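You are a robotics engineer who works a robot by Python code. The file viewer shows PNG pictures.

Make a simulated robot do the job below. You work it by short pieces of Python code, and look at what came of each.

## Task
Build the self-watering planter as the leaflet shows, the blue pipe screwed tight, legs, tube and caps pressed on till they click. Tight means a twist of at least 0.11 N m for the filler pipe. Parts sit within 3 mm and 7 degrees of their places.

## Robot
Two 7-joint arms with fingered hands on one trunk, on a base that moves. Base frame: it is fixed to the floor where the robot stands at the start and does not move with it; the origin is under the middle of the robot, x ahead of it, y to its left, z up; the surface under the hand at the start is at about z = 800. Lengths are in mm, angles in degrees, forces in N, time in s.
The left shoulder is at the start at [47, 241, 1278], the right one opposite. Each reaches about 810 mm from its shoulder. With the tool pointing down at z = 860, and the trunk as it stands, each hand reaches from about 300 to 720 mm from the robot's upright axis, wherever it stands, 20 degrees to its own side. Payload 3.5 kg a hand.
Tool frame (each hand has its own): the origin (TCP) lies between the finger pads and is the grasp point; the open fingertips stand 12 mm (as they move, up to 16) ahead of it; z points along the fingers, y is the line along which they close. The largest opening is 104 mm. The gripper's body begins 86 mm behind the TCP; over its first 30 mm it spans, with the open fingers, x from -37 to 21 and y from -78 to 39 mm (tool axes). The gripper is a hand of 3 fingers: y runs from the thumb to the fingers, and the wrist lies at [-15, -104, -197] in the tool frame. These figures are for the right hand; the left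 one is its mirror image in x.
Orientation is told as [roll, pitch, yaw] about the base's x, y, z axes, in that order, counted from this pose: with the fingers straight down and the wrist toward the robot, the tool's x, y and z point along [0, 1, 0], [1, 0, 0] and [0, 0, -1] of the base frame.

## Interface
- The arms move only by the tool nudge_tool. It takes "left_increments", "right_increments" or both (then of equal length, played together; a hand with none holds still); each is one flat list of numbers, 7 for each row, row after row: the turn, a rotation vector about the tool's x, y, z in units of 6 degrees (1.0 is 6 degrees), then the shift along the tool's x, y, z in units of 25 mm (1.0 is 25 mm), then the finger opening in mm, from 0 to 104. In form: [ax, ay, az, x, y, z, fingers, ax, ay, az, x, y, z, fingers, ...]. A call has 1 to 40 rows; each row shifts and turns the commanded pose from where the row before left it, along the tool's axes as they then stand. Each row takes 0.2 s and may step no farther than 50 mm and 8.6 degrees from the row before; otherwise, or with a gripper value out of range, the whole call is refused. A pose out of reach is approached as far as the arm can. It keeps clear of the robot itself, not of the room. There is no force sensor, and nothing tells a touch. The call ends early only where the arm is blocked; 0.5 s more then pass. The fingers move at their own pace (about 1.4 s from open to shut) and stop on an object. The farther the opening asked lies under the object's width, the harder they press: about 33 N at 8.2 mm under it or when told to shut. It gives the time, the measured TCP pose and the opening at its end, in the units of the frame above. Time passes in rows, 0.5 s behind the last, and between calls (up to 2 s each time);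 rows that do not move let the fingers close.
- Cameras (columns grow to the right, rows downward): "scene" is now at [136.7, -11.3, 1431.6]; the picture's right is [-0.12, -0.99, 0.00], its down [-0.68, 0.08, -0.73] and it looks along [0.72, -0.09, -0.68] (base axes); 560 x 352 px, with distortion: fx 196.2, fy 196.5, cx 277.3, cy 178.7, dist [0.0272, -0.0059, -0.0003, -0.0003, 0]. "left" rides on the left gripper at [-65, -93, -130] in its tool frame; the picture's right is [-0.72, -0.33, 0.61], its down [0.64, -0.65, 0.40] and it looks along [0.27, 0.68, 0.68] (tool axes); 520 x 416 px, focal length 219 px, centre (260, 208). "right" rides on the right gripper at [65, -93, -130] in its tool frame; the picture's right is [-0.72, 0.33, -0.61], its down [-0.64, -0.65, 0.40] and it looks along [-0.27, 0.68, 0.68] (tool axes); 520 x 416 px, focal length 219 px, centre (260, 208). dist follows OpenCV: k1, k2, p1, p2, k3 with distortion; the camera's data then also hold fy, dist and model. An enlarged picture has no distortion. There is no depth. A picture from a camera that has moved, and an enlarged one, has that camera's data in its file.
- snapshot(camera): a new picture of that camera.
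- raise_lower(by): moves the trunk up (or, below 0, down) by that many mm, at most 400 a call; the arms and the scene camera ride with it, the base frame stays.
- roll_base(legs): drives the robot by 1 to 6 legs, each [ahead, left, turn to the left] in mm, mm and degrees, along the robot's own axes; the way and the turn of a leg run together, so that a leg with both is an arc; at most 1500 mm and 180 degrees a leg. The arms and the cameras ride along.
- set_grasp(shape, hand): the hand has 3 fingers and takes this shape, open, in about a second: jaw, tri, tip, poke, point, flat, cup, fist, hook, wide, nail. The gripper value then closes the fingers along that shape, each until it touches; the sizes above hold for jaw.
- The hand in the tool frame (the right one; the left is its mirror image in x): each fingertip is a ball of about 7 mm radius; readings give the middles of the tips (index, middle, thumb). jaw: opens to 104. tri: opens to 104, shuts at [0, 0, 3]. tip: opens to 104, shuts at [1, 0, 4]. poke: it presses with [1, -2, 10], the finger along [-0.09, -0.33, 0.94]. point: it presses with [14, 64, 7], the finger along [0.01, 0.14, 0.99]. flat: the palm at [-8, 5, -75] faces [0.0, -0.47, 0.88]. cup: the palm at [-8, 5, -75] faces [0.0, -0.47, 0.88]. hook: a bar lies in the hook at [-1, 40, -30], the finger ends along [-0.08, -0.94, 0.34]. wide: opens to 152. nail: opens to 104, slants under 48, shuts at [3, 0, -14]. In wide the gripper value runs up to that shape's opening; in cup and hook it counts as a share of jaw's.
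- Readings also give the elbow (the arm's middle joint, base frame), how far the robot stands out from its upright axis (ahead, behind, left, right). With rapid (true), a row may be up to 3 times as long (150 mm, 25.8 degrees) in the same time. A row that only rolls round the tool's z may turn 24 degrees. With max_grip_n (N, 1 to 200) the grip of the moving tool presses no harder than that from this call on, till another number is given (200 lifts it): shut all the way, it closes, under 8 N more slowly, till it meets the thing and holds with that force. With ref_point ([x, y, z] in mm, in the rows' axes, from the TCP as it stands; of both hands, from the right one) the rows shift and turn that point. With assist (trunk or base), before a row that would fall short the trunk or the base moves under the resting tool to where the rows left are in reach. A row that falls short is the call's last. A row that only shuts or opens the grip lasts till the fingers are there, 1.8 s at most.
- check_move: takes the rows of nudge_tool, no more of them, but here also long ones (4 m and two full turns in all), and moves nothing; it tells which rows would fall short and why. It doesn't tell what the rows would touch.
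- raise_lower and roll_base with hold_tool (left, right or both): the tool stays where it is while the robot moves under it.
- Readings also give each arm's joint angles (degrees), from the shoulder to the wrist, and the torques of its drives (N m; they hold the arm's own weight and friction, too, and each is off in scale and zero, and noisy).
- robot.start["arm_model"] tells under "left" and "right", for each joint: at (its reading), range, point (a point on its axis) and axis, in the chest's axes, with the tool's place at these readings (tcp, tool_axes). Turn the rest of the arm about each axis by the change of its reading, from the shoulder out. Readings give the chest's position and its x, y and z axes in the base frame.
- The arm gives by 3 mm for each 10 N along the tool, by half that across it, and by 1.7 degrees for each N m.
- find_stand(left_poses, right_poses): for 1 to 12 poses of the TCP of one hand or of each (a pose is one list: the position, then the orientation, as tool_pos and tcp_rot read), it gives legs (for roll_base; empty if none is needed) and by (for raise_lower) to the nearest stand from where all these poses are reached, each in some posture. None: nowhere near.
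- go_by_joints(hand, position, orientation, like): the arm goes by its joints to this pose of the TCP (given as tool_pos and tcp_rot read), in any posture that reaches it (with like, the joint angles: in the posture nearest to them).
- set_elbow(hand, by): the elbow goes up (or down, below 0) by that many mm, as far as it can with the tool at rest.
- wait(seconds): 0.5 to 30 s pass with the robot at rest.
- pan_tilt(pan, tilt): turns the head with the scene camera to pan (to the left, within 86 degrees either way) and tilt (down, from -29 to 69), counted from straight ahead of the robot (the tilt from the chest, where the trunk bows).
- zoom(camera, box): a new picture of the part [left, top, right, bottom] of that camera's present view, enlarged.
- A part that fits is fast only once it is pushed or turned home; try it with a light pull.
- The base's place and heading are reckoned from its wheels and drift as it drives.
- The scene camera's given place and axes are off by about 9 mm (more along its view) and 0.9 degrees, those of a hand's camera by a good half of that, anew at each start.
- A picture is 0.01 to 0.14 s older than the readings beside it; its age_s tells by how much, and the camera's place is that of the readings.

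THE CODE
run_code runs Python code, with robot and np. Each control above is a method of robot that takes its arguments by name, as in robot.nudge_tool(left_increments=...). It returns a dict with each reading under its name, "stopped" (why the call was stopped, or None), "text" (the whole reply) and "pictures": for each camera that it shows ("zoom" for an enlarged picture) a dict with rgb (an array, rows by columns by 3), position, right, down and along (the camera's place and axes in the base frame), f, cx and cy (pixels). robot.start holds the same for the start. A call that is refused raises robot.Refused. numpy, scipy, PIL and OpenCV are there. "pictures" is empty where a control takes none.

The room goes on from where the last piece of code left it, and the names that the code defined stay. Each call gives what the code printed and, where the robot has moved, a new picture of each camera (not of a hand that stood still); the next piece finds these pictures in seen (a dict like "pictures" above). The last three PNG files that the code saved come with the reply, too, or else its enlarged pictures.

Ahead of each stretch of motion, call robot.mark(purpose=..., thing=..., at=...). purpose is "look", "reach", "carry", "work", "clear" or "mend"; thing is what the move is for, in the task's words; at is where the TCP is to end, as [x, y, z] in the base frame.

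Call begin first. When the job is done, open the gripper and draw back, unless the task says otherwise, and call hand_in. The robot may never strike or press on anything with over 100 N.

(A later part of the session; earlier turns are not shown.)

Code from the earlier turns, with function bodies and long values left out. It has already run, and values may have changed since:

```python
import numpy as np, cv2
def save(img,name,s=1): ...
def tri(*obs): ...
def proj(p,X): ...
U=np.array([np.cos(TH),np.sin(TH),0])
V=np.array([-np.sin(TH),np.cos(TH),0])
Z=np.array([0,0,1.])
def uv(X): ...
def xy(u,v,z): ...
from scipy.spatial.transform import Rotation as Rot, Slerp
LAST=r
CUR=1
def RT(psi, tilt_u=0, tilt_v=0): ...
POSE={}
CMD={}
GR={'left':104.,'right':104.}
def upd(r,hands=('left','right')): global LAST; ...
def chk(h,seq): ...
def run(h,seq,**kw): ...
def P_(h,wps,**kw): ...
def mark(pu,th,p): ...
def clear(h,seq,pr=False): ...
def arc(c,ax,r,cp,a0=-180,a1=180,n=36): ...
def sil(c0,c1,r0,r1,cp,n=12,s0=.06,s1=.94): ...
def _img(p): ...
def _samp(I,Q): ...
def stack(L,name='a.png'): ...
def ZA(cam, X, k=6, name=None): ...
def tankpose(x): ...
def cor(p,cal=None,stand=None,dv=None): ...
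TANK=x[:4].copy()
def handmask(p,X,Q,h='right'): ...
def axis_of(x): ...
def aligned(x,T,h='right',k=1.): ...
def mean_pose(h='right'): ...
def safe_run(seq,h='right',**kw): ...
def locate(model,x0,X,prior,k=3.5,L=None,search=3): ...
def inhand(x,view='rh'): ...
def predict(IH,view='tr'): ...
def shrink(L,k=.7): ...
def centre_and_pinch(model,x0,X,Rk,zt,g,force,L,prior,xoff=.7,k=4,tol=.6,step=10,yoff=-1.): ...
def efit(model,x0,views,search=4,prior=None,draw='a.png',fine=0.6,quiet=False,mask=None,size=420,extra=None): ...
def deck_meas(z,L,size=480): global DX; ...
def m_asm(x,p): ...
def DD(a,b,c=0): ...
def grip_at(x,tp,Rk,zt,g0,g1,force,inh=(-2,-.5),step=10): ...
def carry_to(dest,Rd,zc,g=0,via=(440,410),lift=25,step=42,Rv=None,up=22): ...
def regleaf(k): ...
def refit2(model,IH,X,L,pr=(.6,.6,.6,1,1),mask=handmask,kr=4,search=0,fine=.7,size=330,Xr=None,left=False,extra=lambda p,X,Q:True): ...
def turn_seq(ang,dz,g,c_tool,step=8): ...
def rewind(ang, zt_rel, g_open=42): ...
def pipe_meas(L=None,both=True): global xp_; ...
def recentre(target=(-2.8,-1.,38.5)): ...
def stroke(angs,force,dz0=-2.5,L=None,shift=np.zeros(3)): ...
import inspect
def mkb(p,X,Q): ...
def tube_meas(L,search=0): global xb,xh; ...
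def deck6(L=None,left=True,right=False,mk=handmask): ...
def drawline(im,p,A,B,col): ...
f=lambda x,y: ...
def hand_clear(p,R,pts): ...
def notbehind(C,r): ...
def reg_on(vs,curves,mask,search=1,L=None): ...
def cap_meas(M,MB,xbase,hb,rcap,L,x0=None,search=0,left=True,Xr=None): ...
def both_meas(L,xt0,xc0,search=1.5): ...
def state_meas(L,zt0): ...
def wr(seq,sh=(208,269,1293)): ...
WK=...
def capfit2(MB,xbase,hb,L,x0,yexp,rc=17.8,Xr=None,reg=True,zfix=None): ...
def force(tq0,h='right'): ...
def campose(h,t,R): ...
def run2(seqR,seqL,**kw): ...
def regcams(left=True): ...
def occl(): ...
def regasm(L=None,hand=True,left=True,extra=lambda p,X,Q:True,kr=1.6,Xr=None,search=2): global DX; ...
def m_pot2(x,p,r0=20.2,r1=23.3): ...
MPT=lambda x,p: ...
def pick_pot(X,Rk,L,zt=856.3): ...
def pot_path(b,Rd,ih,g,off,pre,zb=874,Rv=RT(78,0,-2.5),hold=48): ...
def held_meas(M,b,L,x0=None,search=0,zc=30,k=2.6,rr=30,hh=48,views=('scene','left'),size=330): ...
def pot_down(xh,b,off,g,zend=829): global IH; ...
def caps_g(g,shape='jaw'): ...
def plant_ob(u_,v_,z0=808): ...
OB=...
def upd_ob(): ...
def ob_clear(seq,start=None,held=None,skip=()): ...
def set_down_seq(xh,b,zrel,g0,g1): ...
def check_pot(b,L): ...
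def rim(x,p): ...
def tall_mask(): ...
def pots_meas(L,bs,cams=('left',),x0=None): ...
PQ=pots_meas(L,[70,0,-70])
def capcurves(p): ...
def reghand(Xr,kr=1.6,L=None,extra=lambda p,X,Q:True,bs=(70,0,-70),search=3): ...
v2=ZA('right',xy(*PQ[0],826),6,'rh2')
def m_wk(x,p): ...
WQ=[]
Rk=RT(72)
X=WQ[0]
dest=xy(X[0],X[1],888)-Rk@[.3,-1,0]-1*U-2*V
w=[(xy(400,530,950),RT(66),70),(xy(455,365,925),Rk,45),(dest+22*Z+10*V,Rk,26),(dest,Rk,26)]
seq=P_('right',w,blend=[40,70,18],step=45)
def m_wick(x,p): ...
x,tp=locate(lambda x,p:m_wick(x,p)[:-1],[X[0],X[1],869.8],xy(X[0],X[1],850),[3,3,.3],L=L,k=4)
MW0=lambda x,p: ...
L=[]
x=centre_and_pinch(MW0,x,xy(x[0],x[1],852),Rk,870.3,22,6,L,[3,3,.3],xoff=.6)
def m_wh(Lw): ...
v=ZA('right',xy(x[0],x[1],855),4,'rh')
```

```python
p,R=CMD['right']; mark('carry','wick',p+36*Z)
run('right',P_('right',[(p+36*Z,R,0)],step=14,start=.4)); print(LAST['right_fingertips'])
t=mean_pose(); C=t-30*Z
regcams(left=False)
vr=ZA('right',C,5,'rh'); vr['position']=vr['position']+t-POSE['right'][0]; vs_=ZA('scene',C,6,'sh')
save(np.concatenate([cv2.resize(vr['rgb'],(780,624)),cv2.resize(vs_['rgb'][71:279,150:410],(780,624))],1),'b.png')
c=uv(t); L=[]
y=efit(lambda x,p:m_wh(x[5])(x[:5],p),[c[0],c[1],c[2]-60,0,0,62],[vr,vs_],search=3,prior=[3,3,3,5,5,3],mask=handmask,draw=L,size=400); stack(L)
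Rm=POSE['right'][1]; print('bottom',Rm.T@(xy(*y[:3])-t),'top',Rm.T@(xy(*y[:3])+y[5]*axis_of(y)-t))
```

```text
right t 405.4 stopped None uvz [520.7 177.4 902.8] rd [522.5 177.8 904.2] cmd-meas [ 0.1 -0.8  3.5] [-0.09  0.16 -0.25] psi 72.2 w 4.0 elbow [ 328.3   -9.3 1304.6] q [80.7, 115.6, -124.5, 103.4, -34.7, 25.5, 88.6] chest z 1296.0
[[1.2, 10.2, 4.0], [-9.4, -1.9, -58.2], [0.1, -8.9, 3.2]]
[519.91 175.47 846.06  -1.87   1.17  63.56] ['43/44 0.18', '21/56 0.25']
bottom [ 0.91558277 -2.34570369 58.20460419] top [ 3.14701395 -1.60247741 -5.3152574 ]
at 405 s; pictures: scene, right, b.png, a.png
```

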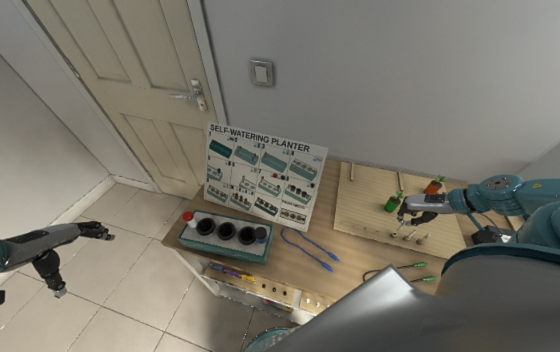

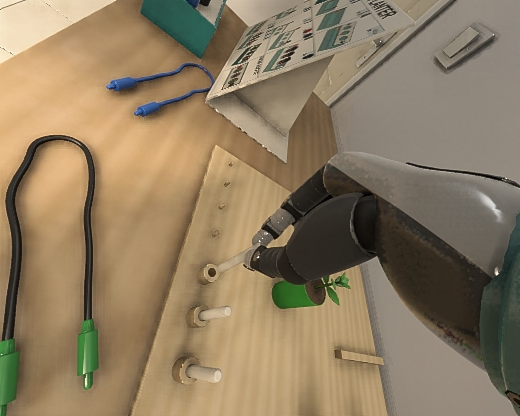

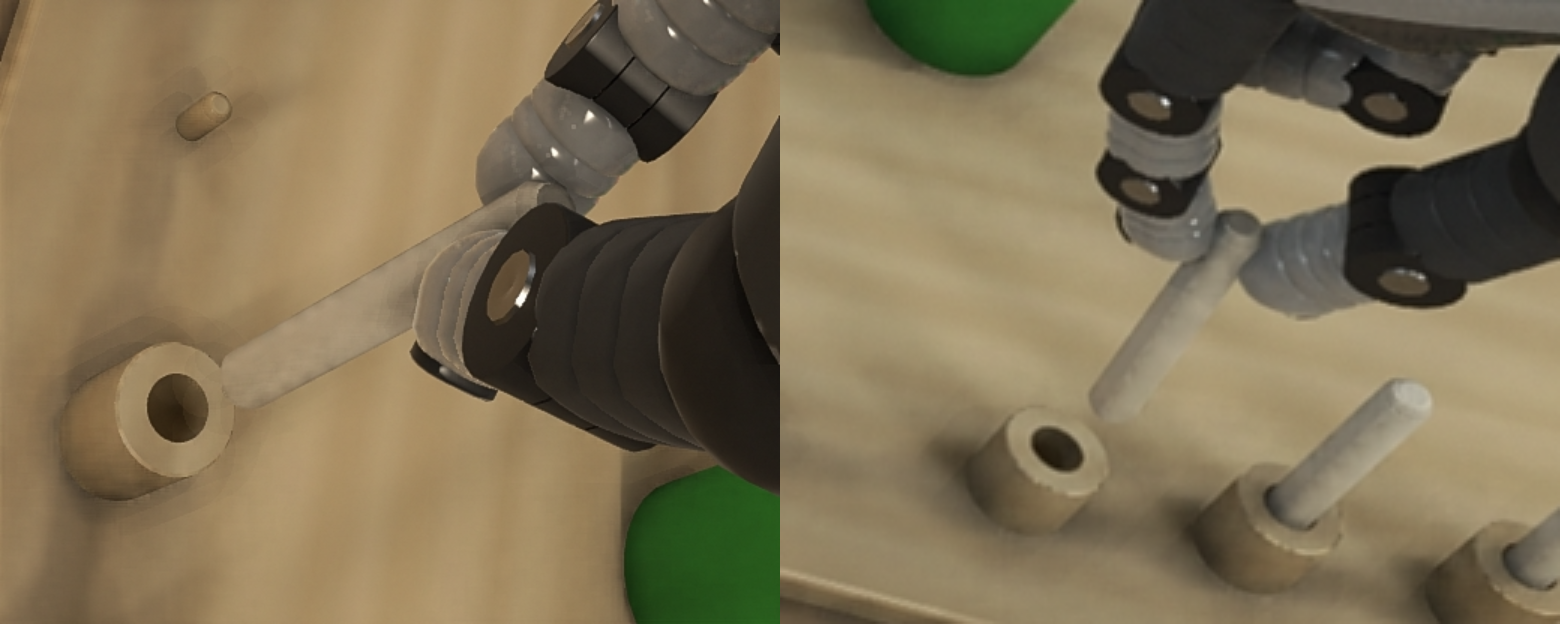

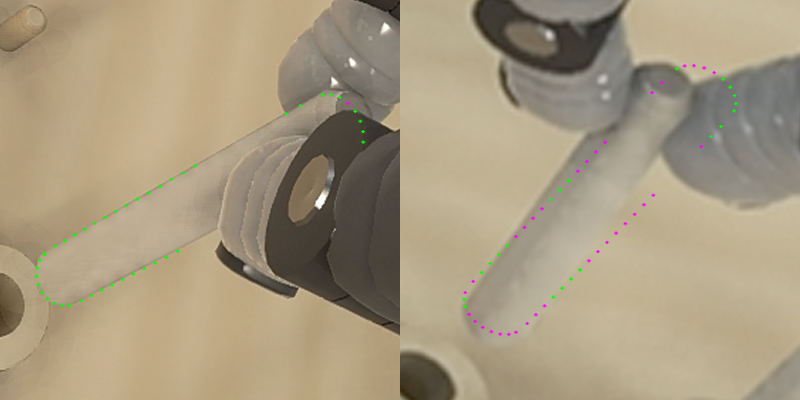

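```python
Bm,e1=tri((vr,240/1.5,382/1.5),(vs_,(1112-780)/3+150,402/3+71)); Tp,e2=tri((vr,550/1.5,199/1.5),(vs_,(1241-780)/3+150,222/3+71)); print(uv(Bm),e1,uv(Tp),e2,np.linalg.norm(Tp-Bm))
def x_from(Bm,Tp): a=Tp-Bm; return np.array([Bm@U,Bm@V,Bm[2],np.degrees(np.arctan(a@U/a[2])),np.degrees(np.arctan(a@V/a[2]))])
L=[]; y=efit(lambda x,p:m_wh(x[5])(x[:5],p),[*x_from(Bm,Tp),61],[vr,vs_],search=1,prior=[3,3,3,5,5,3],mask=handmask,draw=L,size=400); stack(L)
print('bottom',Rm.T@(xy(*y[:3])-t),'top',Rm.T@(xy(*y[:3])+y[5]*axis_of(y)-t))
```

```text
[519.2 175.1 846.2] [0.1, 0.1] [519.8 180.3 907.1] [0.3, 0.3] 61.125035787310566
[519.31 174.63 843.79   0.88   4.42  62.24] ['34/46 0.21', '48/54 0.13']
bottom [ 1.237262   -3.33578559 60.47656055] top [ 1.66213479  1.66774989 -1.56304859]
at 405 s; pictures: a.png
```

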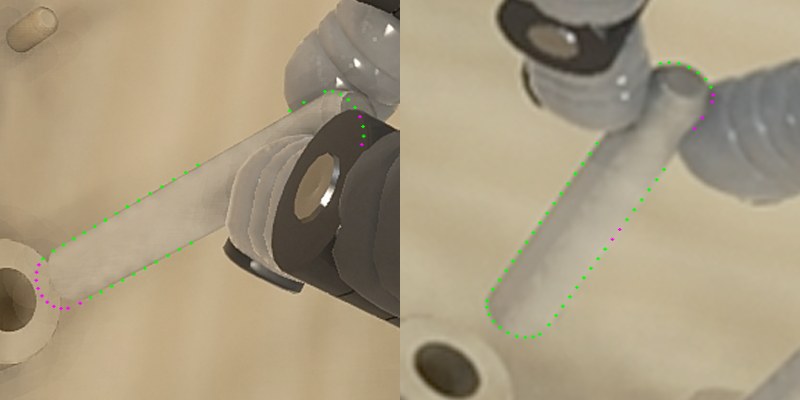

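```python
LW=61.8; MW=m_wh(LW); IH=(Rm.T@(xy(*y[:3])-t)+[-.6,-.6,-.3],Rm.T@axis_of(y)); del OB['wick1'][0]
def upright(psi,IH):
    R=RT(psi); return Rot.from_rotvec(np.cross(R@IH[1],Z)).as_matrix()@R
def carry_seq(b,Rd,IH,g,pre,zb,zc,Rv=RT(78),off=0):
    dest=xy(PQ[b][0],PQ[b][1]+off,zb)-Rd@IH[0]+3*U+.7*V; p,R=CMD['right']; hv=xy(*uv(dest)[:2],max(zc,dest[2]+10))
    w=pre+[(xy(454,365,932),Rv,g),(xy(398,560,zc),Rot.from_matrix([Rv,Rd]).mean().as_matrix(),g),(hv,Rd,g),(dest,Rd,g)]
    return P_('right',w,blend=[25]*len(pre)+[70,40,22],step=42,start=.3),dest
Rd=upright(36,IH); seq,dest=carry_seq(70,Rd,IH,0,[],876,965)
clear('right',seq); print(wr(seq),[uv(s[0]).round().tolist() for s in seq]); ob_clear(seq,held=[(IH[0],60,4)]); r=chk('right',seq)
```

```text
min leaflet dist finger,thumb,knuckle,cam,wrist [ 82  95  92 246 235]
[392, 374, 347, 324, 303, 285, 269, 259, 256, 261, 277, 302, 333, 367, 405, 438, 454, 458] [[517.0, 188.0, 908.0], [508.0, 214.0, 911.0], [494.0, 253.0, 917.0], [480.0, 292.0, 922.0], [466.0, 331.0, 927.0], [454.0, 370.0, 933.0], [441.0, 409.0, 940.0], [430.0, 449.0, 946.0], [419.0, 488.0, 953.0], [407.0, 528.0, 960.0], [397.0, 568.0, 964.0], [388.0, 609.0, 965.0], [379.0, 650.0, 965.0], [370.0, 690.0, 965.0], [362.0, 731.0, 965.0], [355.0, 764.0, 964.0], [353.0, 774.0, 947.0], [353.0, 774.0, 936.0]]
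clearances {'wick1*': (20, 0), 'wick2': (36, 0), 'wick2*': (32, 0), 'tube': (20, 17), 'tube*': (25, 16), 'pipe*': (6, 11), 'p_left*': (7, 17), 'p_mid*': (36, 15), 'p_right*': (36, 12)}
18 rows: every row is in reach
at 405 s; pictures: scene
```

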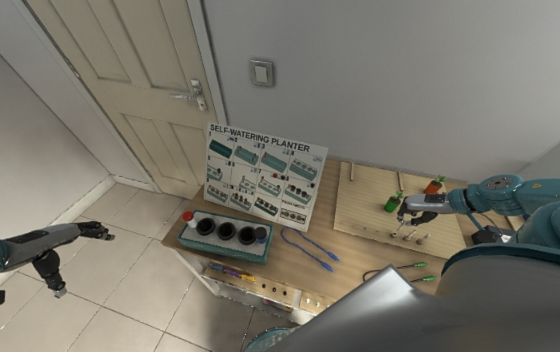

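```python
seq,dest=carry_seq(70,Rd,IH,0,[],876,976); ob_clear(seq,held=[(IH[0],60,4)])
mark('carry','wick',dest); safe_run(seq); print(LAST['right_fingertips'])
def inpot_mask(b):
    def f(p,X,Q):
        o=p['position']; D=X-o; tt=(868.25-o[2])/D[:,2]; P=o+D*tt[:,None]; c=xy(*PQ[b],868.25)
        return (X[:,2]>868.25)|(np.linalg.norm(P-c,axis=1)<20.8)
    return f
def wick_meas(b,L,search=1.5,pr=(1,1,1,1,1),cams=('left',),M=None,hh=None,rr=5,kr=4,extra=lambda p,X,Q:True):
    M=M or MW; hh=hh or LW
    regcams(); t=mean_pose(); Bp=t+POSE['right'][1]@IH[0]; nb=notbehind(([Bp],[Bp+hh*Z]),[rr+2.5])
    reghand(xy(*PQ[b],870)-(b*.4)*V,extra=lambda p,X,Q:nb(p,X,Q)&extra(p,X,Q),search=2.5); x0=predict(IH); C=xy(*x0[:3])+hh*.55*Z
    vs=[ZA('right',C,kr,'rh')]+[ZA(c_,C,6,c_[0]+'h') for c_ in cams]; oc=tall_mask(); ip=inpot_mask(b)
    x=efit(M,x0,vs,search=search,prior=list(pr),mask=lambda p,X,Q:handmask(p,X,Q)&oc(p,X,Q)&ip(p,X,Q)&extra(p,X,Q),draw=L,size=380,extra=lambda p:[arc(xy(*PQ[b],868.25),Z,21.9,p['position'],n=48)])
    top=uv(xy(*x[:3])+hh*axis_of(x)); print(' pred',x0.round(2),'err bottom',(x[:2]-PQ[b]).round(2),'top',(top[:2]-PQ[b]).round(2),'inhand',inhand(x,'tr')[0].round(2)); return x
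L=[]; xw=wick_meas(70,L); stack(L)
```

```text
clearances {'wick1*': (20, 0), 'wick2': (36, 0), 'wick2*': (32, 0), 'tube': (20, 18), 'tube*': (25, 17), 'pipe*': (13, 12), 'p_left*': (7, 18), 'p_mid*': (38, 18)}
right t 411.2 stopped None uvz [349.8 772.8 935.9] rd [350.4 774.  934.8] cmd-meas [2.9 1.5 0.4] [-0.41 -0.21 -0.52] psi 36.5 w 3.9 elbow [ 380.3  432.8 1105.7] q [53.6, 6.3, -73.6, 89.0, 8.3, -90.1, 79.6] chest z 1295.1
[[1.2, 10.2, 4.0], [-9.4, -1.9, -58.2], [1.1, -7.6, 3.3]]
hand cam offset [-0.24 -0.26 -1.26]
[350.77 776.37 874.88  -0.4   -1.28] ['42/43 0.12', '50/52 0.11']
 pred [349.49 774.37 874.37   0.22  -0.41] err bottom [0.94 1.36] top [ 0.46 -0.  ] inhand [ 1.49 -1.68 59.86]
at 411 s; pictures: scene, right, a.png
```

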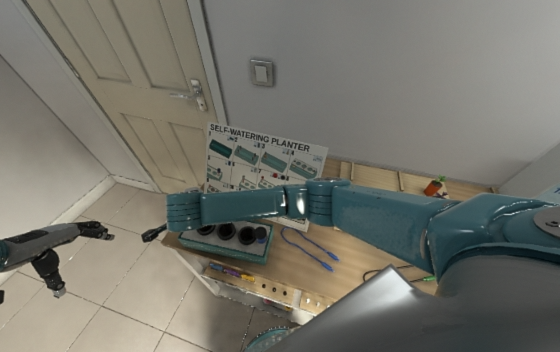

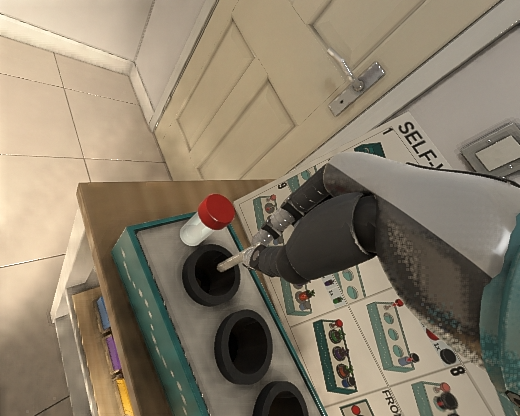

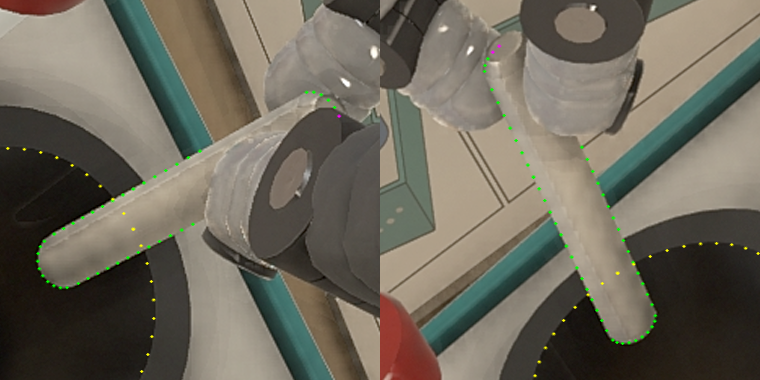

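```python
IH=inhand(xw,'tr'); p1,R1=aligned(xw,xy(*PQ[70],828),k=.9); p1=p1+.8*U
run('right',P_('right',[(p1+30*Z,R1,0),(p1,R1,0)],step=16,blend=[8]))
L=[]; xw=wick_meas(70,L,search=1,pr=(.5,.5,.5,.3,.3)); stack(L); print(LAST['right_fingertips'])
```

```text
right t 412.8 stopped None uvz [350.  774.  888.6] rd [349.9 772.1 888.8] cmd-meas [3.  0.2 0.8] [-0.03  0.07 -0.41] psi 36.4 w 3.9 elbow [ 363.6  431.8 1093.1] q [50.6, 4.6, -75.2, 81.3, 5.8, -84.1, 80.2] chest z 1295.1
hand cam offset [ 0.29 -0.57 -0.34]
[351.24 775.73 828.89  -0.26   0.14] ['27/27 0.14', '28/28 0.15']
 pred [351.34 775.68 828.41  -0.33   0.25] err bottom [1.4  0.73] top [1.16 0.9 ] inhand [ 1.59 -1.71 59.38]
[[1.2, 10.2, 4.0], [-9.4, -1.9, -58.2], [1.1, -7.6, 3.3]]
at 413 s; pictures: scene, right, a.png
```

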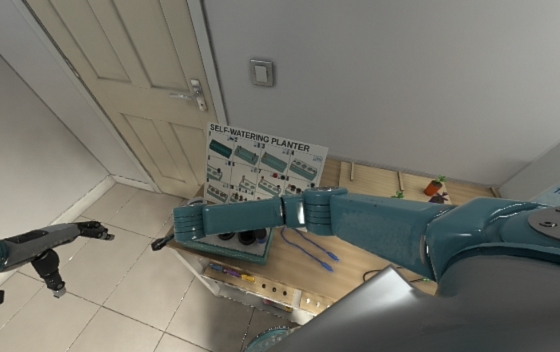

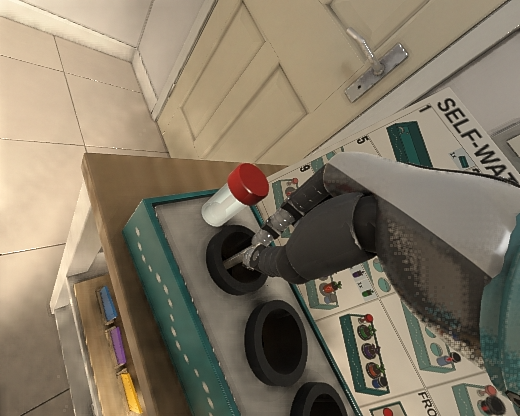

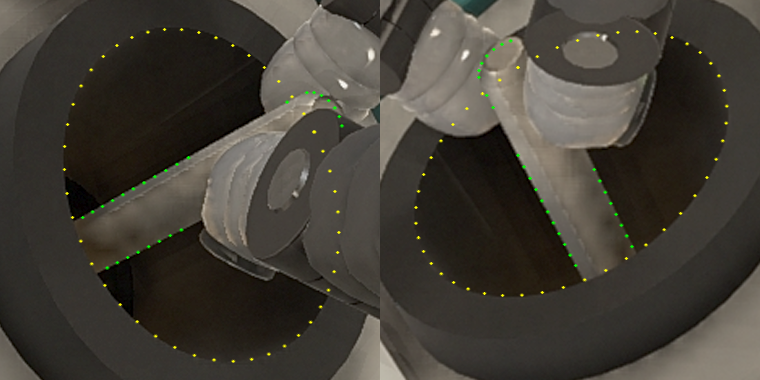

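```python
IH=inhand(xw,'tr'); p,R=CMD['right']; e=((PQ[70][0]-xw[0])*U+(PQ[70][1]-xw[1])*V)*.85; dz=xw[2]-818.3
run('right',[(p+e-2.5*Z,R,0),(p+e-6*Z,R,0),(p+e-dz*Z,R,0)])
L=[]; xw=wick_meas(70,L,search=1,pr=(.5,.5,.5,.6,.6)); stack(L); print(LAST['right_fingertips'])
```

```text
right t 413.8 stopped None uvz [348.2 773.5 877.7] rd [348.6 772.7 878.3] cmd-meas [3.6 0.1 1.1] [-0.08 -0.01 -0.47] psi 36.5 w 4.9 elbow [ 359.9  432.3 1088.6] q [49.7, 4.0, -75.7, 79.4, 4.8, -82.5, 80.7] chest z 1295.1
hand cam offset [ 0.21  0.17 -1.1 ]
[349.11 775.89 817.18  -0.46  -0.51] ['14/14 0.19', '19/19 0.16']
 pred [349.34 776.   817.26  -0.18   0.09] err bottom [-0.72  0.89] top [-1.24  0.3 ] inhand [ 1.63 -1.96 59.44]
[[1.4, 9.9, 4.3], [-9.4, -1.9, -58.2], [0.9, -8.4, 2.1]]
at 414 s; pictures: scene, right, a.png
```

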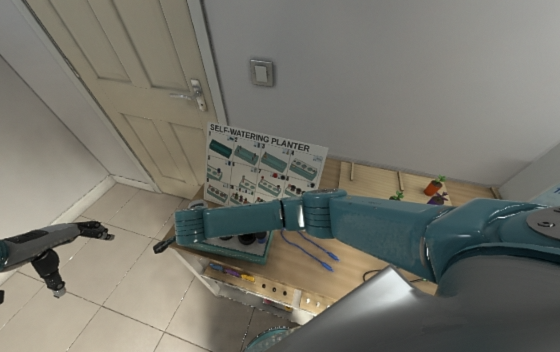

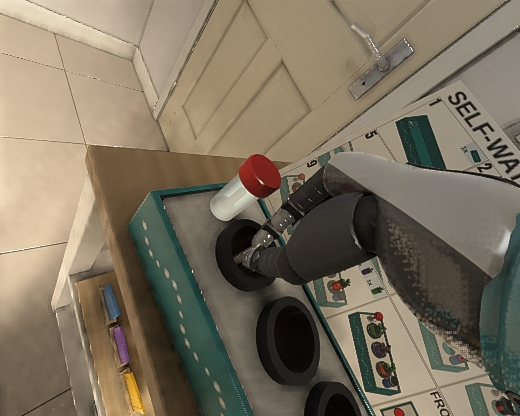

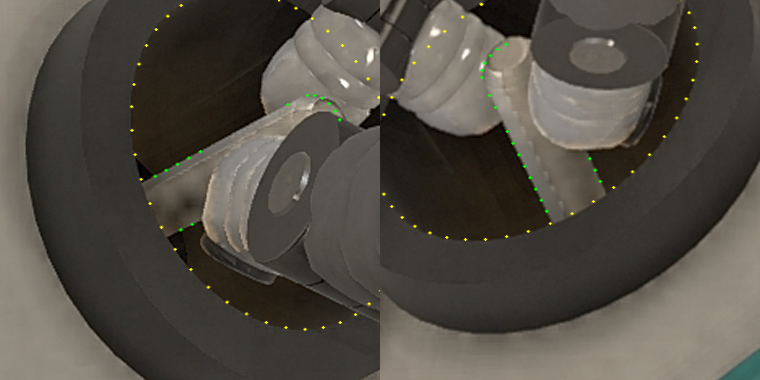

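```python
p,R=CMD['right']
mark('clear','wick',p); run('right',[(p,R,14)]); print(LAST['right_fingertips'])
v=ZA('right',xy(*PQ[70],865),4,'rh'); v2=ZA('left',xy(*PQ[70],865),6,'lh'); save(np.concatenate([v['rgb'],v2['rgb']],1),'a.png',1.3)
```

```text
right t 415.3 stopped None uvz [348.2 773.8 877.9] rd [348.6 772.8 878.4] cmd-meas [ 3.6 -0.2  1. ] [-0.09 -0.   -0.47] psi 36.5 w 13.0 elbow [ 359.9  432.3 1088.6] q [49.7, 4.0, -75.7, 79.4, 4.8, -82.5, 80.7] chest z 1295.1
[[1.1, 12.8, 3.6], [-8.0, -4.6, -50.6], [0.8, -15.2, 2.8]]
at 415 s; pictures: scene, right, a.png
```

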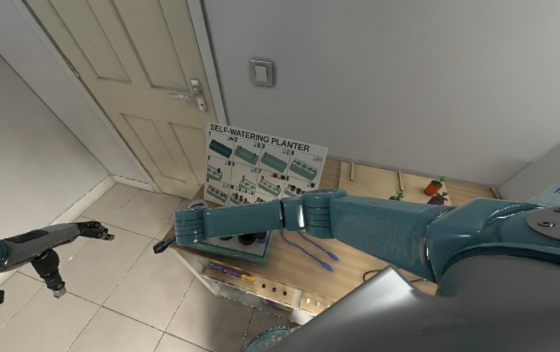

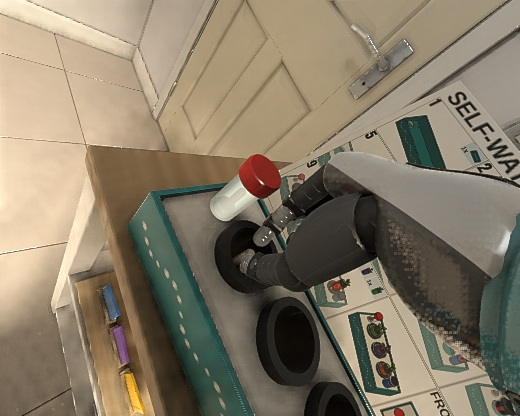

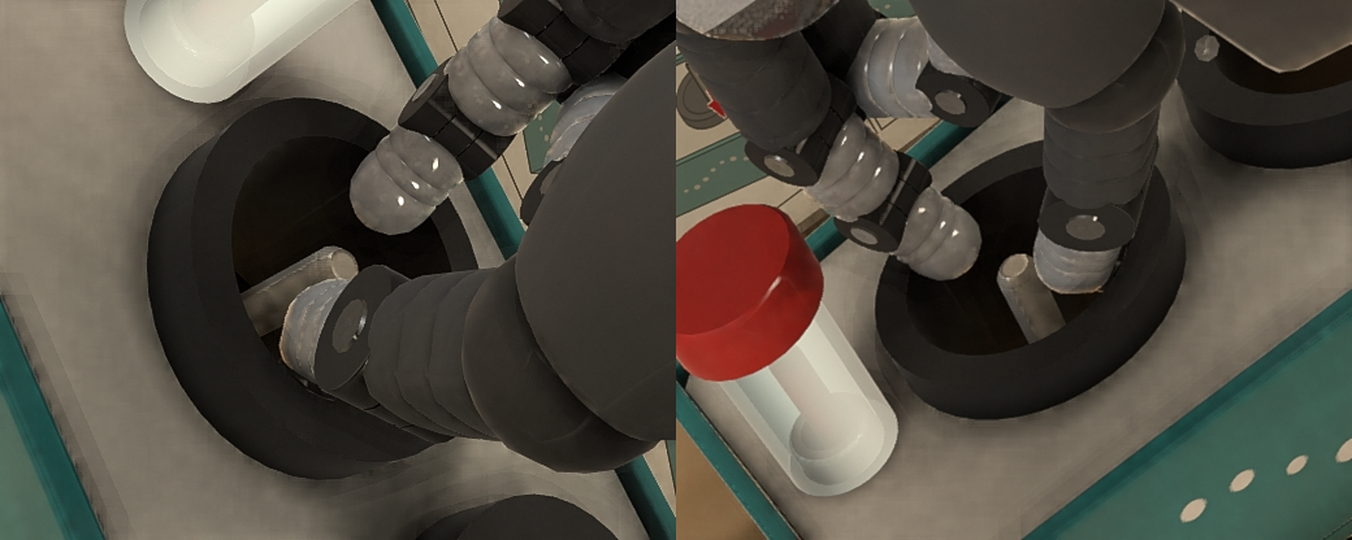

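```python
def goto_wick(i,g0):
    p,R=CMD['right']; X=WQ[i]; dest=xy(X[0],X[1],888)-Rk@[.3,-1,0]-1*U-1.5*V
    w=[(xy(*uv(p)[:2],930),R,g0),(xy(398,545,940),RT(58),24),(xy(455,365,922),Rk,24),(dest+20*Z+10*V,Rk,24),(dest,Rk,24)]
    seq=P_('right',w,blend=[22,40,70,18],step=45); clear('right',seq); print(min(wr(seq))); ob_clear(seq)
    mark('reach','wick',dest); safe_run(seq)
def check_wick(b,L):
    vs=[ZA(c_,xy(*PQ[b],860),6,c_[0]+'h') for c_ in ('scene','left')]; ip=inpot_mask(b); oc=tall_mask()
    def m(x,p):
        top=xy(*x[:3]); c=xy(x[3],x[4],821); ax=(top-c)/np.linalg.norm(top-c)
        return sil(c,top,3.95,3.95,p['position'],n=16,s0=.1,s1=.95)+[arc(top-1.4*ax,ax,3.85,p['position'],100,260,10),arc(top,ax,2.7,p['position'],-80,80,8)]
    x=efit(m,[*PQ[b],867.6,*PQ[b]],vs,search=4,prior=[5,5,2,.6,.6],mask=lambda p,X,Q:ip(p,X,Q)&oc(p,X,Q),draw=L,size=300)
    print('wick',b,'top off',(x[:2]-PQ[b]).round(2),'z',x[2].round(1),'tilt',np.degrees(np.linalg.norm(x[:2]-x[3:5])/46.6).round(1)); return x
goto_wick(1,14)
regcams(); L=[]; PQ.update(pots_meas(None,[70],cams=('scene','left'),x0=PQ)); WT={70:check_wick(70,L)}; stack(L)
```

```text
min leaflet dist finger,thumb,knuckle,cam,wrist [ 70  97  84 240 231]
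264
clearances {'wick2': (11, 18), 'wick3': (11, 18), 'tube': (10, 0), 'pipe': (18, 5), 'p_left': (1, 0), 'p_mid': (24, 0)}
right t 419.6 stopped None uvz [520.1 137.4 887.3] rd [523.3 137.4 886.5] cmd-meas [-0.5 -2.3  0.7] [-0.13  0.14 -0.25] psi 72.3 w 22.7 elbow [ 374.4   16.8 1330.3] q [53.0, 108.1, -115.4, 95.1, 13.6, 29.3, 45.8] chest z 1296.8
pot 70 [348.63 774.27] off deck [-0.57 -0.53] off tank [0.23 0.37]
[349.25 775.02 866.2  349.12 774.9 ] ['40/42 0.11', '32/34 0.13']
wick 70 top off [0.62 0.74] z 866.2 tilt 0.2
at 420 s; pictures: scene, right, a.png
```

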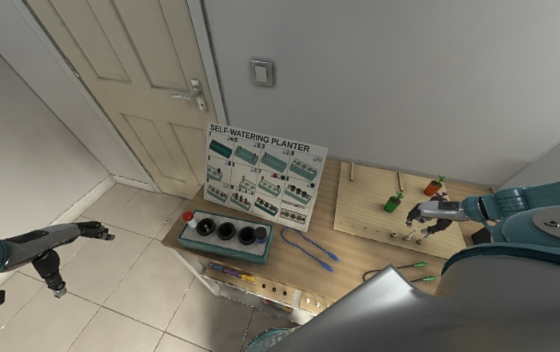

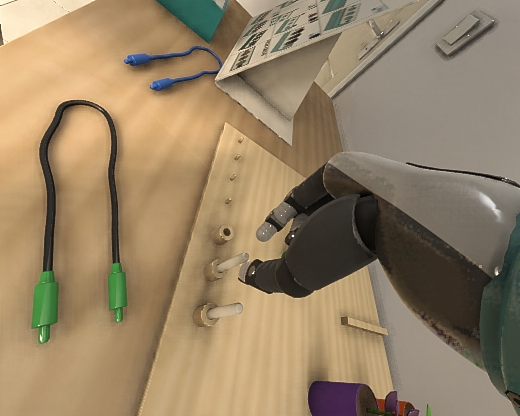

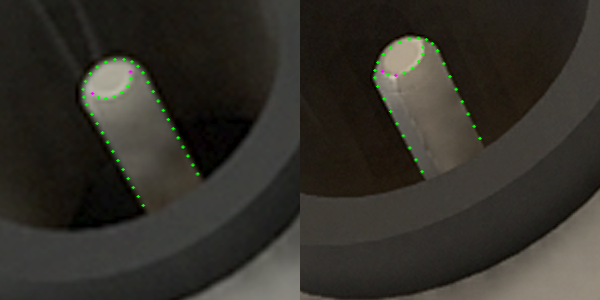

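```python
def rod_score(x,vs,M,mask):
    s=0
    for p in vs:
        I=_img(p); cs=M(x,p); Q=[proj(p,c) for c in cs]; T=np.concatenate([np.gradient(q,axis=0) for q in Q]); T/=np.linalg.norm(T,axis=1)[:,None]+1e-9
        Q=np.concatenate(Q); N=np.stack([-T[:,1],T[:,0]],1); ok=mask(p,np.concatenate(cs),Q); e=.45*p['f']/((cs[0][0]-p['position'])@p['along'])
        s+=np.minimum(np.linalg.norm(_samp(I,Q[ok]+e*N[ok])-_samp(I,Q[ok]-e*N[ok]),axis=-1),20).mean()
    return s
def pick_wick(i,L):
    global IH
    X=WQ[i]; x=np.array([X[0],X[1],869.8]); dz=(CMD['right'][0]-mean_pose())[2]
    centre_and_pinch(MW0,x,xy(x[0],x[1],852),Rk,869.2+dz*.7,22,6,None,[3,3,.3],xoff=.6,yoff=-.3)
    p,R=CMD['right']; mark('carry','wick',p+36*Z); run('right',P_('right',[(p+36*Z,R,0)],step=14,start=.4)); print(LAST['right_fingertips']); del OB['wick%d'%(i+1)][0]
    meas_inhand(L)
def meas_inhand(L):
    global IH
    t=mean_pose(); Rm=POSE['right'][1]; C=t-30*Z; regcams(left=False); f=np.array(LAST['right_fingertips']); pin=(f[0]+f[2])/2+[0,.3,0]
    vr=ZA('right',C,5,'rh'); vr['position']=vr['position']+t-POSE['right'][0]; vs_=ZA('scene',C,6,'sh')
    best=[]
    for ax_ in np.arange(-7,7.1,1.):
        for ay in np.arange(-8,8.1,1.):
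            a=np.array([np.tan(np.radians(ax_)),np.tan(np.radians(ay)),-1]); a/=np.linalg.norm(a); Bm=t+Rm@(pin-56*a); x0=x_from(Bm,Bm+Rm@a)
            best.append((rod_score(x0,[vr],MW,handmask)+max(rod_score(x0+np.r_[du,dv,0,0,0],[vs_],MW,handmask) for du,dv in[(0,0),(.8,.8),(-.8,-.8),(1.6,1.6),(-1.6,-1.6)]),x0))
    best.sort(key=lambda b:-b[0]); y=efit(MW,best[0][1],[vr,vs_],search=1.5,prior=[3,3,3,5,5],mask=handmask,draw=L,size=330)
    top=Rm.T@(xy(*y[:3])+56*axis_of(y)-t); print('pinch point by fit',top.round(2),'by tips',pin.round(2))
    IH=(Rm.T@(xy(*y[:3])-t)+(pin-top)*[.6,.6,.3],Rm.T@axis_of(y)); print(IH)
L=[]; pick_wick(1,L); stack(L)
```

```text
[520.39 136.44 869.78] ['24/24 0.19']
right t 420.9 stopped None uvz [520.3 137.  867.3] rd [522.1 136.2 868. ] cmd-meas [ 0.  -1.3  2.3] [-0.1   0.13 -0.34] psi 72.3 w 21.5 elbow [ 381.7   22.8 1314.4] q [56.4, 104.9, -120.8, 92.2, 18.0, 29.4, 41.3] chest z 1296.8
[521.37 136.69 869.79] ['25/25 0.14']
 centring error (tool) [-0.78  0.65  0.  ] tcp z 868.3
right t 422.6 stopped None uvz [521.4 136.  866.6] rd [523.  137.3 866.8] cmd-meas [-0.2  0.   3.1] [-0.06  0.15 -0.17] psi 72.2 w 3.8 elbow [ 381.7   22.8 1314.4] q [56.3, 104.8, -120.6, 92.0, 17.9, 29.4, 41.5] chest z 1296.8
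[[1.3, 9.3, 4.1], [-8.8, -3.2, -52.5], [0.5, -7.6, 3.2]]
right t 424.1 stopped None uvz [520.2 136.4 903.9] rd [522.9 137.3 903.7] cmd-meas [ 1.1 -0.3  1.8] [-0.1   0.16 -0.35] psi 72.3 w 2.3 elbow [ 364.1   13.9 1342.2] q [50.9, 111.1, -111.3, 97.6, 9.4, 29.3, 50.2] chest z 1294.6
[[1.3, 9.3, 4.1], [-9.2, -2.3, -54.1], [-0.2, -9.9, 2.6]]
[519.03 135.31 846.24   0.08   3.31] ['41/51 0.17', '38/55 0.15']
pinch point by fit [2.87 1.03 2.14] by tips [0.55 0.   3.35]
(array([ 0.69334969, -2.84018178, 58.40343906]), array([ 0.01401656,  0.05804697, -0.99821545]))
at 424 s; pictures: scene, right, a.png
```

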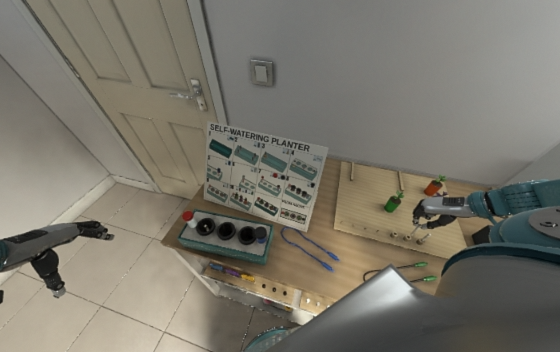

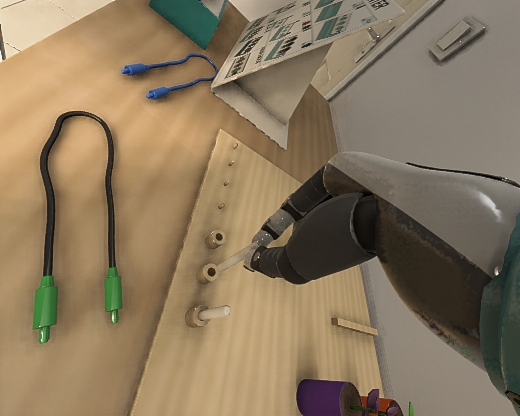

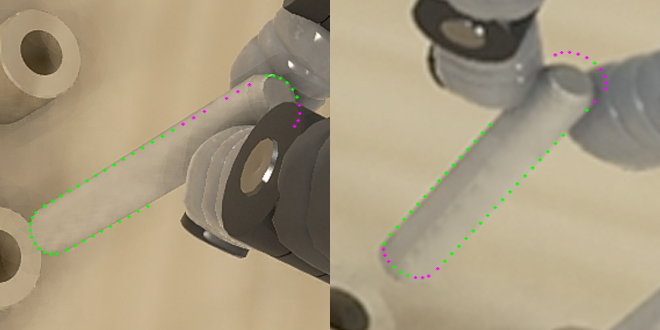

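```python
Rd=upright(92,IH); seq,dest=carry_seq(0,Rd,IH,0,[],876,976,Rv=RT(80)); clear('right',seq); print(min(wr(seq))); ob_clear(seq,held=[(IH[0],60,4)])
mark('carry','wick',dest); safe_run(seq); print(LAST['right_fingertips'])
L=[]; xw=wick_meas(0,L,search=2,pr=(2,2,2,2,2),cams=('left','scene')); stack(L)
```

```text
min leaflet dist finger,thumb,knuckle,cam,wrist [ 85  95  96 240 212]
277
clearances {'wick1*': (24, 1), 'wick2*': (21, 0), 'wick3': (35, 0), 'wick3*': (33, 0), 'pipe*': (13, 12), 'p_left*': (37, 17), 'p_mid*': (7, 17), 'p_right*': (37, 17)}
right t 428.2 stopped None uvz [356.5 703.  932.4] rd [356.6 704.8 934.6] cmd-meas [1.8 1.6 2. ] [-0.15  0.02 -0.36] psi 92.3 w 0.1 elbow [ 393.8  317.  1062.4] q [34.9, 22.7, -46.8, 104.5, 36.9, -67.5, 4.8] chest z 1296.1
[[1.7, 6.8, 3.4], [-9.2, -3.5, -47.3], [0.1, -5.6, 2.9]]
hand cam offset [0.07 0.82 0.05]
[356.   703.7  873.35  -0.13   1.16] ['15/41 0.21', '11/51 0.21', '10/43 0.24']
 pred [355.01 704.48 874.03  -0.02  -0.15] err bottom [ 2.28 -0.74] top [2.17 0.46] inhand [-0.28 -3.7  59.02]
at 428 s; pictures: scene, right, a.png
```

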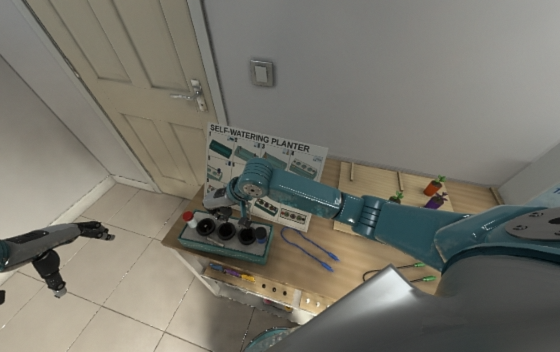

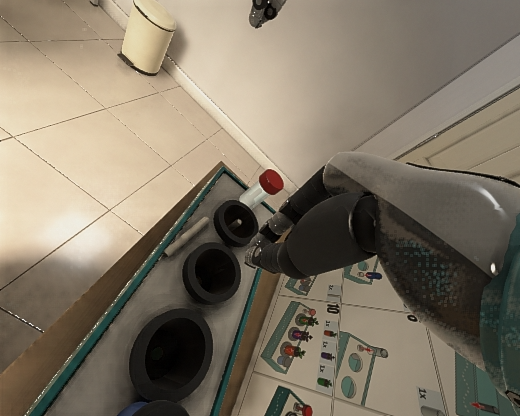

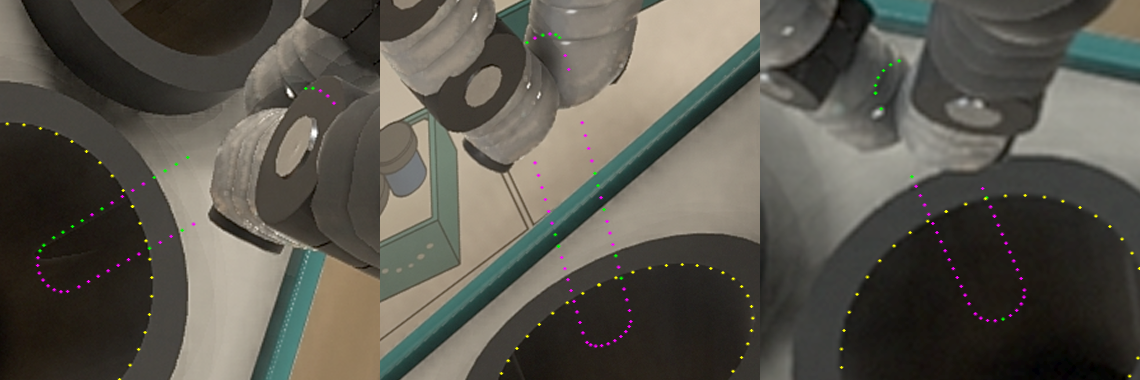

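```python
v=cor(dict(seen['right'],cam='right',stand=CUR)) if False else None
C=xy(310,720,860)
a=ZA('right',C,2.5,'wa'); b_=ZA('left',C,4,'wb'); c_=ZA('scene',C,6,'wc')
save(a['rgb'],'a.png',2); save(b_['rgb'],'b.png',2); save(c_['rgb'],'c.png',2)
```

```text
at 428 s; pictures: a.png, b.png, c.png
```

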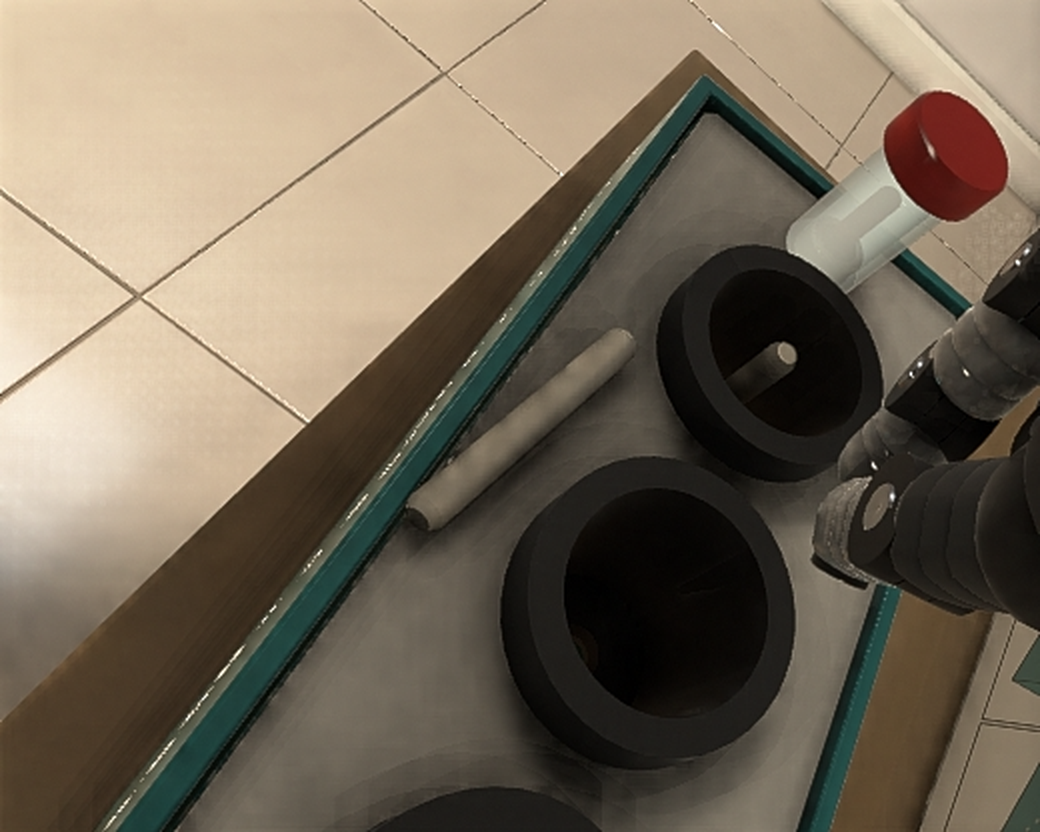

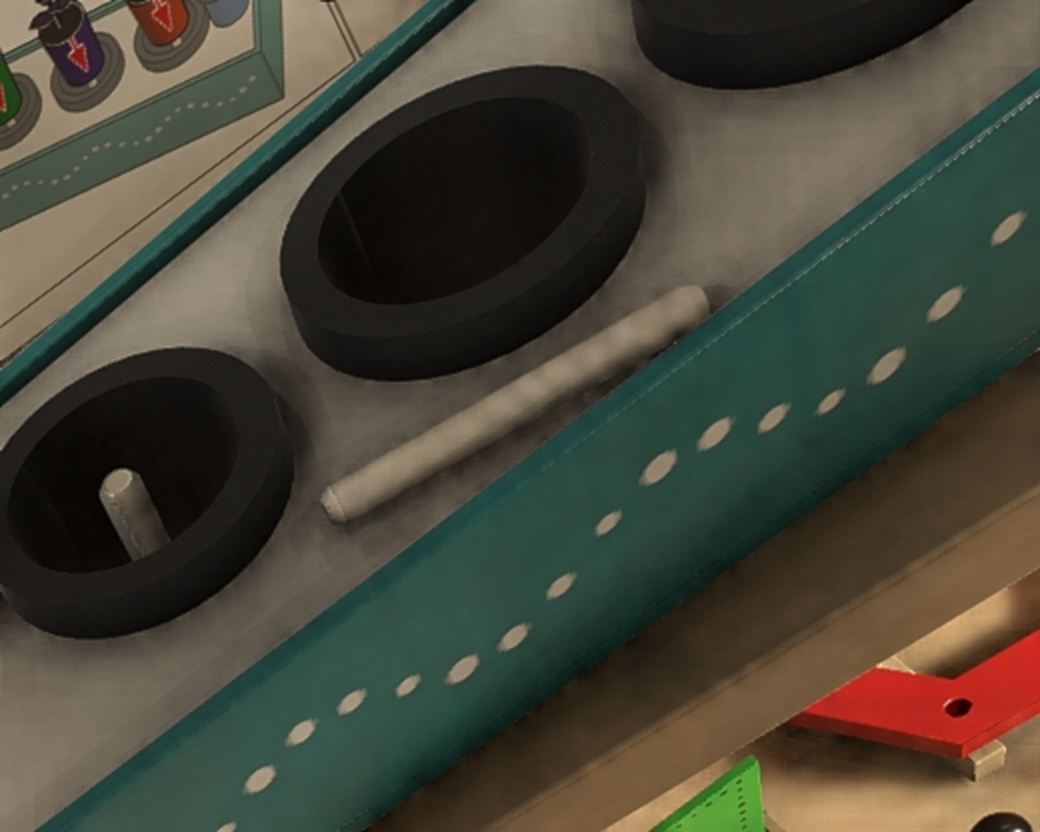

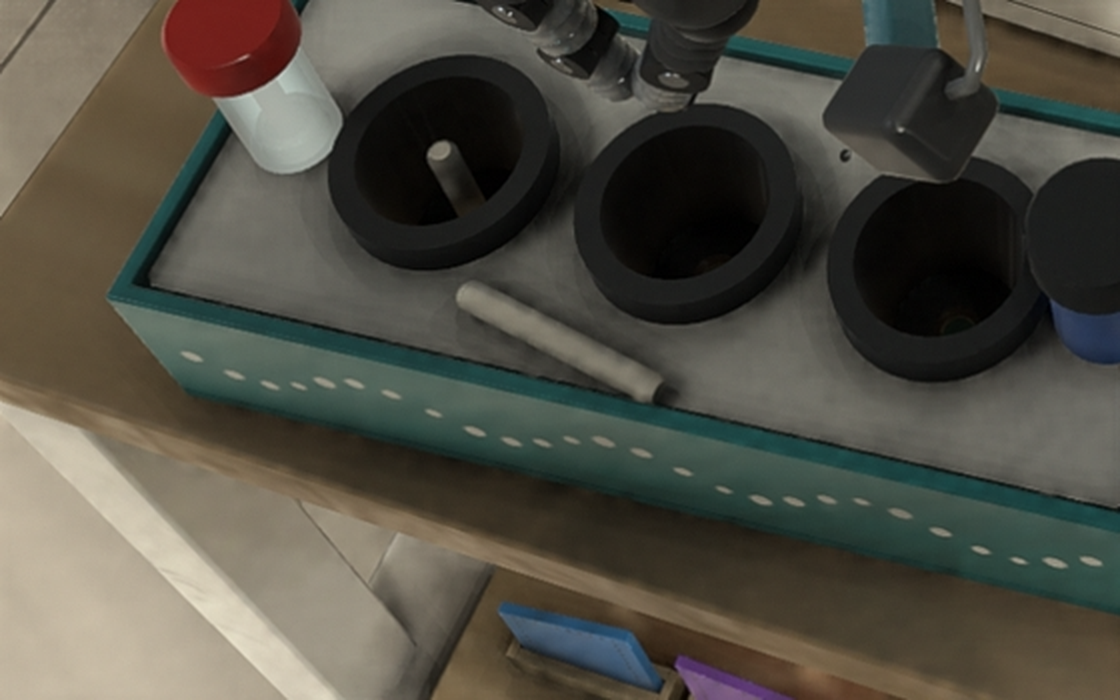

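```python
A,e1=tri((a,626/2,342/2),(b_,333/2,505/2),(c_,463/2,294/2)); B,e2=tri((a,418/2,518/2),(b_,700/2,298/2),(c_,658/2,390/2)); print(uv(A),e1,uv(B),e2,np.linalg.norm(A-B))
def m_lie(x,p):
    d=np.cos(np.radians(x[3]))*U+np.sin(np.radians(x[3]))*V; c=xy(*x[:3]); c0=c-x[4]/2*d; c1=c+x[4]/2*d
    return sil(c0,c1,3.95,3.95,p['position'],n=24,s0=.04,s1=.96)+[arc(c0+1.4*d,d,3.85,p['position'],-60,60,8) if (p['position']-c0)@d>0 else arc(c0,d,2.7,p['position'],-175,175,8),arc(c1-1.4*d,d,3.85,p['position'],120,240,8) if (p['position']-c1)@d>0 else arc(c1-1.4*d,-d,3.85,p['position'],-60,60,8)]
L=[]; d=A-B; xl=efit(m_lie,[*uv((A+B)/2),np.degrees(np.arctan2(d@V,d@U)),61.5],[a,b_,c_],search=1,prior=[2,2,2,3,2],draw=L,size=400); stack(L)
d=np.cos(np.radians(xl[3]))*U+np.sin(np.radians(xl[3]))*V; cW=xy(*xl[:3]); tT,RTk=tankpose(TANK)
for s in (31,25,20,15,10,0,-15,-31):
    P=cW+s*d; q=RTk.T@(P-tT); print(s,uv(P),'to tank rim',round(q[0]+50.12,1),'to pots',[round(float(np.linalg.norm(uv(P)[:2]-PQ[b])-28.8),1) for b in(70,0)])
regasm(None,hand=False); PQ.update(pots_meas(None,[70,0,-70],cams=('scene','left'),x0=PQ))
```

```text
[317.  750.7 860.9] [0.6, 0.2, 0.7] [307.5 690.8 860.8] [0.2, 0.0, 0.1] 60.66984423912761
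[312.52 721.61 859.56  80.86  62.39] ['61/64 0.17', '43/64 0.20', '54/64 0.25']
31 [317.4 752.2 859.6] to tank rim 17.8 to pots [9.4, 31.2]
25 [316.5 746.3 859.6] to tank rim 16.5 to pots [13.8, 27.2]
20 [315.7 741.4 859.6] to tank rim 15.4 to pots [17.7, 24.2]
15 [314.9 736.4 859.6] to tank rim 14.2 to pots [21.9, 21.5]
10 [314.1 731.5 859.6] to tank rim 13.1 to pots [26.2, 19.2]
0 [312.5 721.6 859.6] to tank rim 10.9 to pots [35.1, 15.9]
-15 [310.1 706.8 859.6] to tank rim 7.6 to pots [48.9, 14.9]
-31 [307.6 691.  859.6] to tank rim 4.0 to pots [64.0, 19.2]
tank/deck [352.93 704.12   3.71 353.67 705.56   3.91] moved [-0.02  0.09 -0.   -0.21  0.56  0.09]
pot 70 [348.71 774.25] off deck [-0.19 -1.15] off tank [0.31 0.25]
pot 0 [353.73 704.41] off deck [ 0.03 -1.19] off tank [0.83 0.31]
pot -70 [358.32 634.48] off deck [-0.08 -1.22] off tank [0.82 0.18]
at 428 s; pictures: a.png
```

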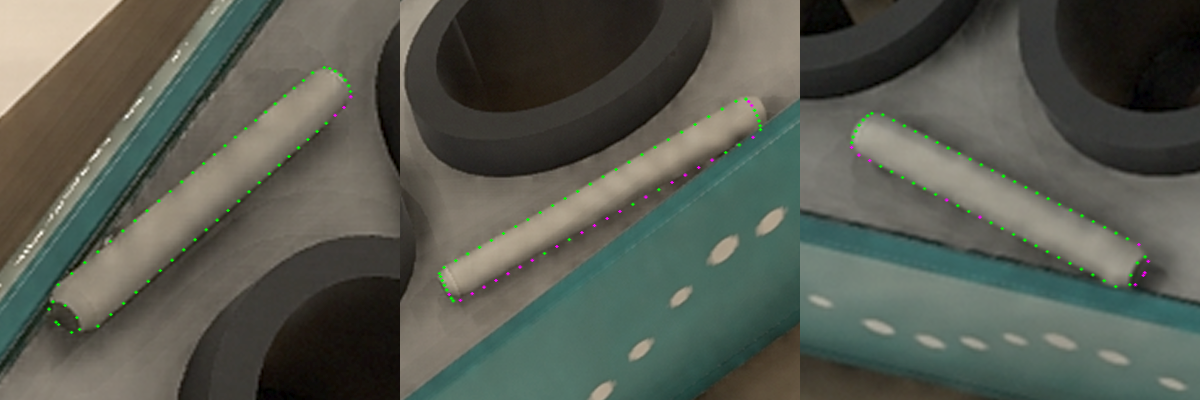

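```python
DX=np.r_[353.88,705.0,856.25,0,0,3.82]
p,R=CMD['right']; mark('mend','wick',p)
r=robot.set_grasp(shape='nail',hand='right'); GR['right']=104; upd(r,('right',)); print(r['right_fingertips'])
run('right',[(p,R,18)]); print(LAST['right_fingertips'],LAST['right_width'])
regcams(); t,Rm=mean_pose(),POSE['right'][1]
def grid_on(v,t,Rm,x=0):
    im=cv2.resize((255*(v['rgb']/255.)**.7).astype(np.uint8),None,fx=2,fy=2,interpolation=cv2.INTER_CUBIC)
    for y_ in range(-50,51,10):
        for z_ in range(-40,11,10):
            q=proj(v,t+Rm@[x,y_,z_])*2; cv2.circle(im,(int(q[0]),int(q[1])),4 if (y_==0 and z_==0) else 2,(255,0,0) if z_==0 else (255,255,0),-1)
    for f in LAST['right_fingertips']:
        q=proj(v,t+Rm@f)*2; cv2.circle(im,(int(q[0]),int(q[1])),3,(0,255,0),-1)
    return im
vl=ZA('left',t+10*Z,5,'lh'); vs_=ZA('scene',t+10*Z,6,'sh'); vr=ZA('right',t+10*Z,2.5,'rh')
save(grid_on(vl,t,Rm),'a.png'); save(grid_on(vs_,t,Rm),'b.png'); save(grid_on(vr,*POSE['right']),'c.png')
```

```text
[[-0.2, 51.8, 4.5], [-9.2, -3.5, -47.3], [-0.2, -55.8, 2.7]]
right t 431.7 stopped None uvz [356.5 703.  932.4] rd [356.6 704.8 934.6] cmd-meas [1.7 1.6 2.1] [-0.18  0.02 -0.32] psi 92.3 w 19.1 elbow [ 393.8  317.  1062.4] q [34.8, 22.7, -46.8, 104.6, 36.8, -67.5, 4.8] chest z 1296.1
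[[3.3, 16.8, -13.5], [-9.2, -3.5, -47.3], [2.0, -17.0, -14.4]] 19.1
at 432 s; pictures: scene, right, a.png, b.png, c.png
```

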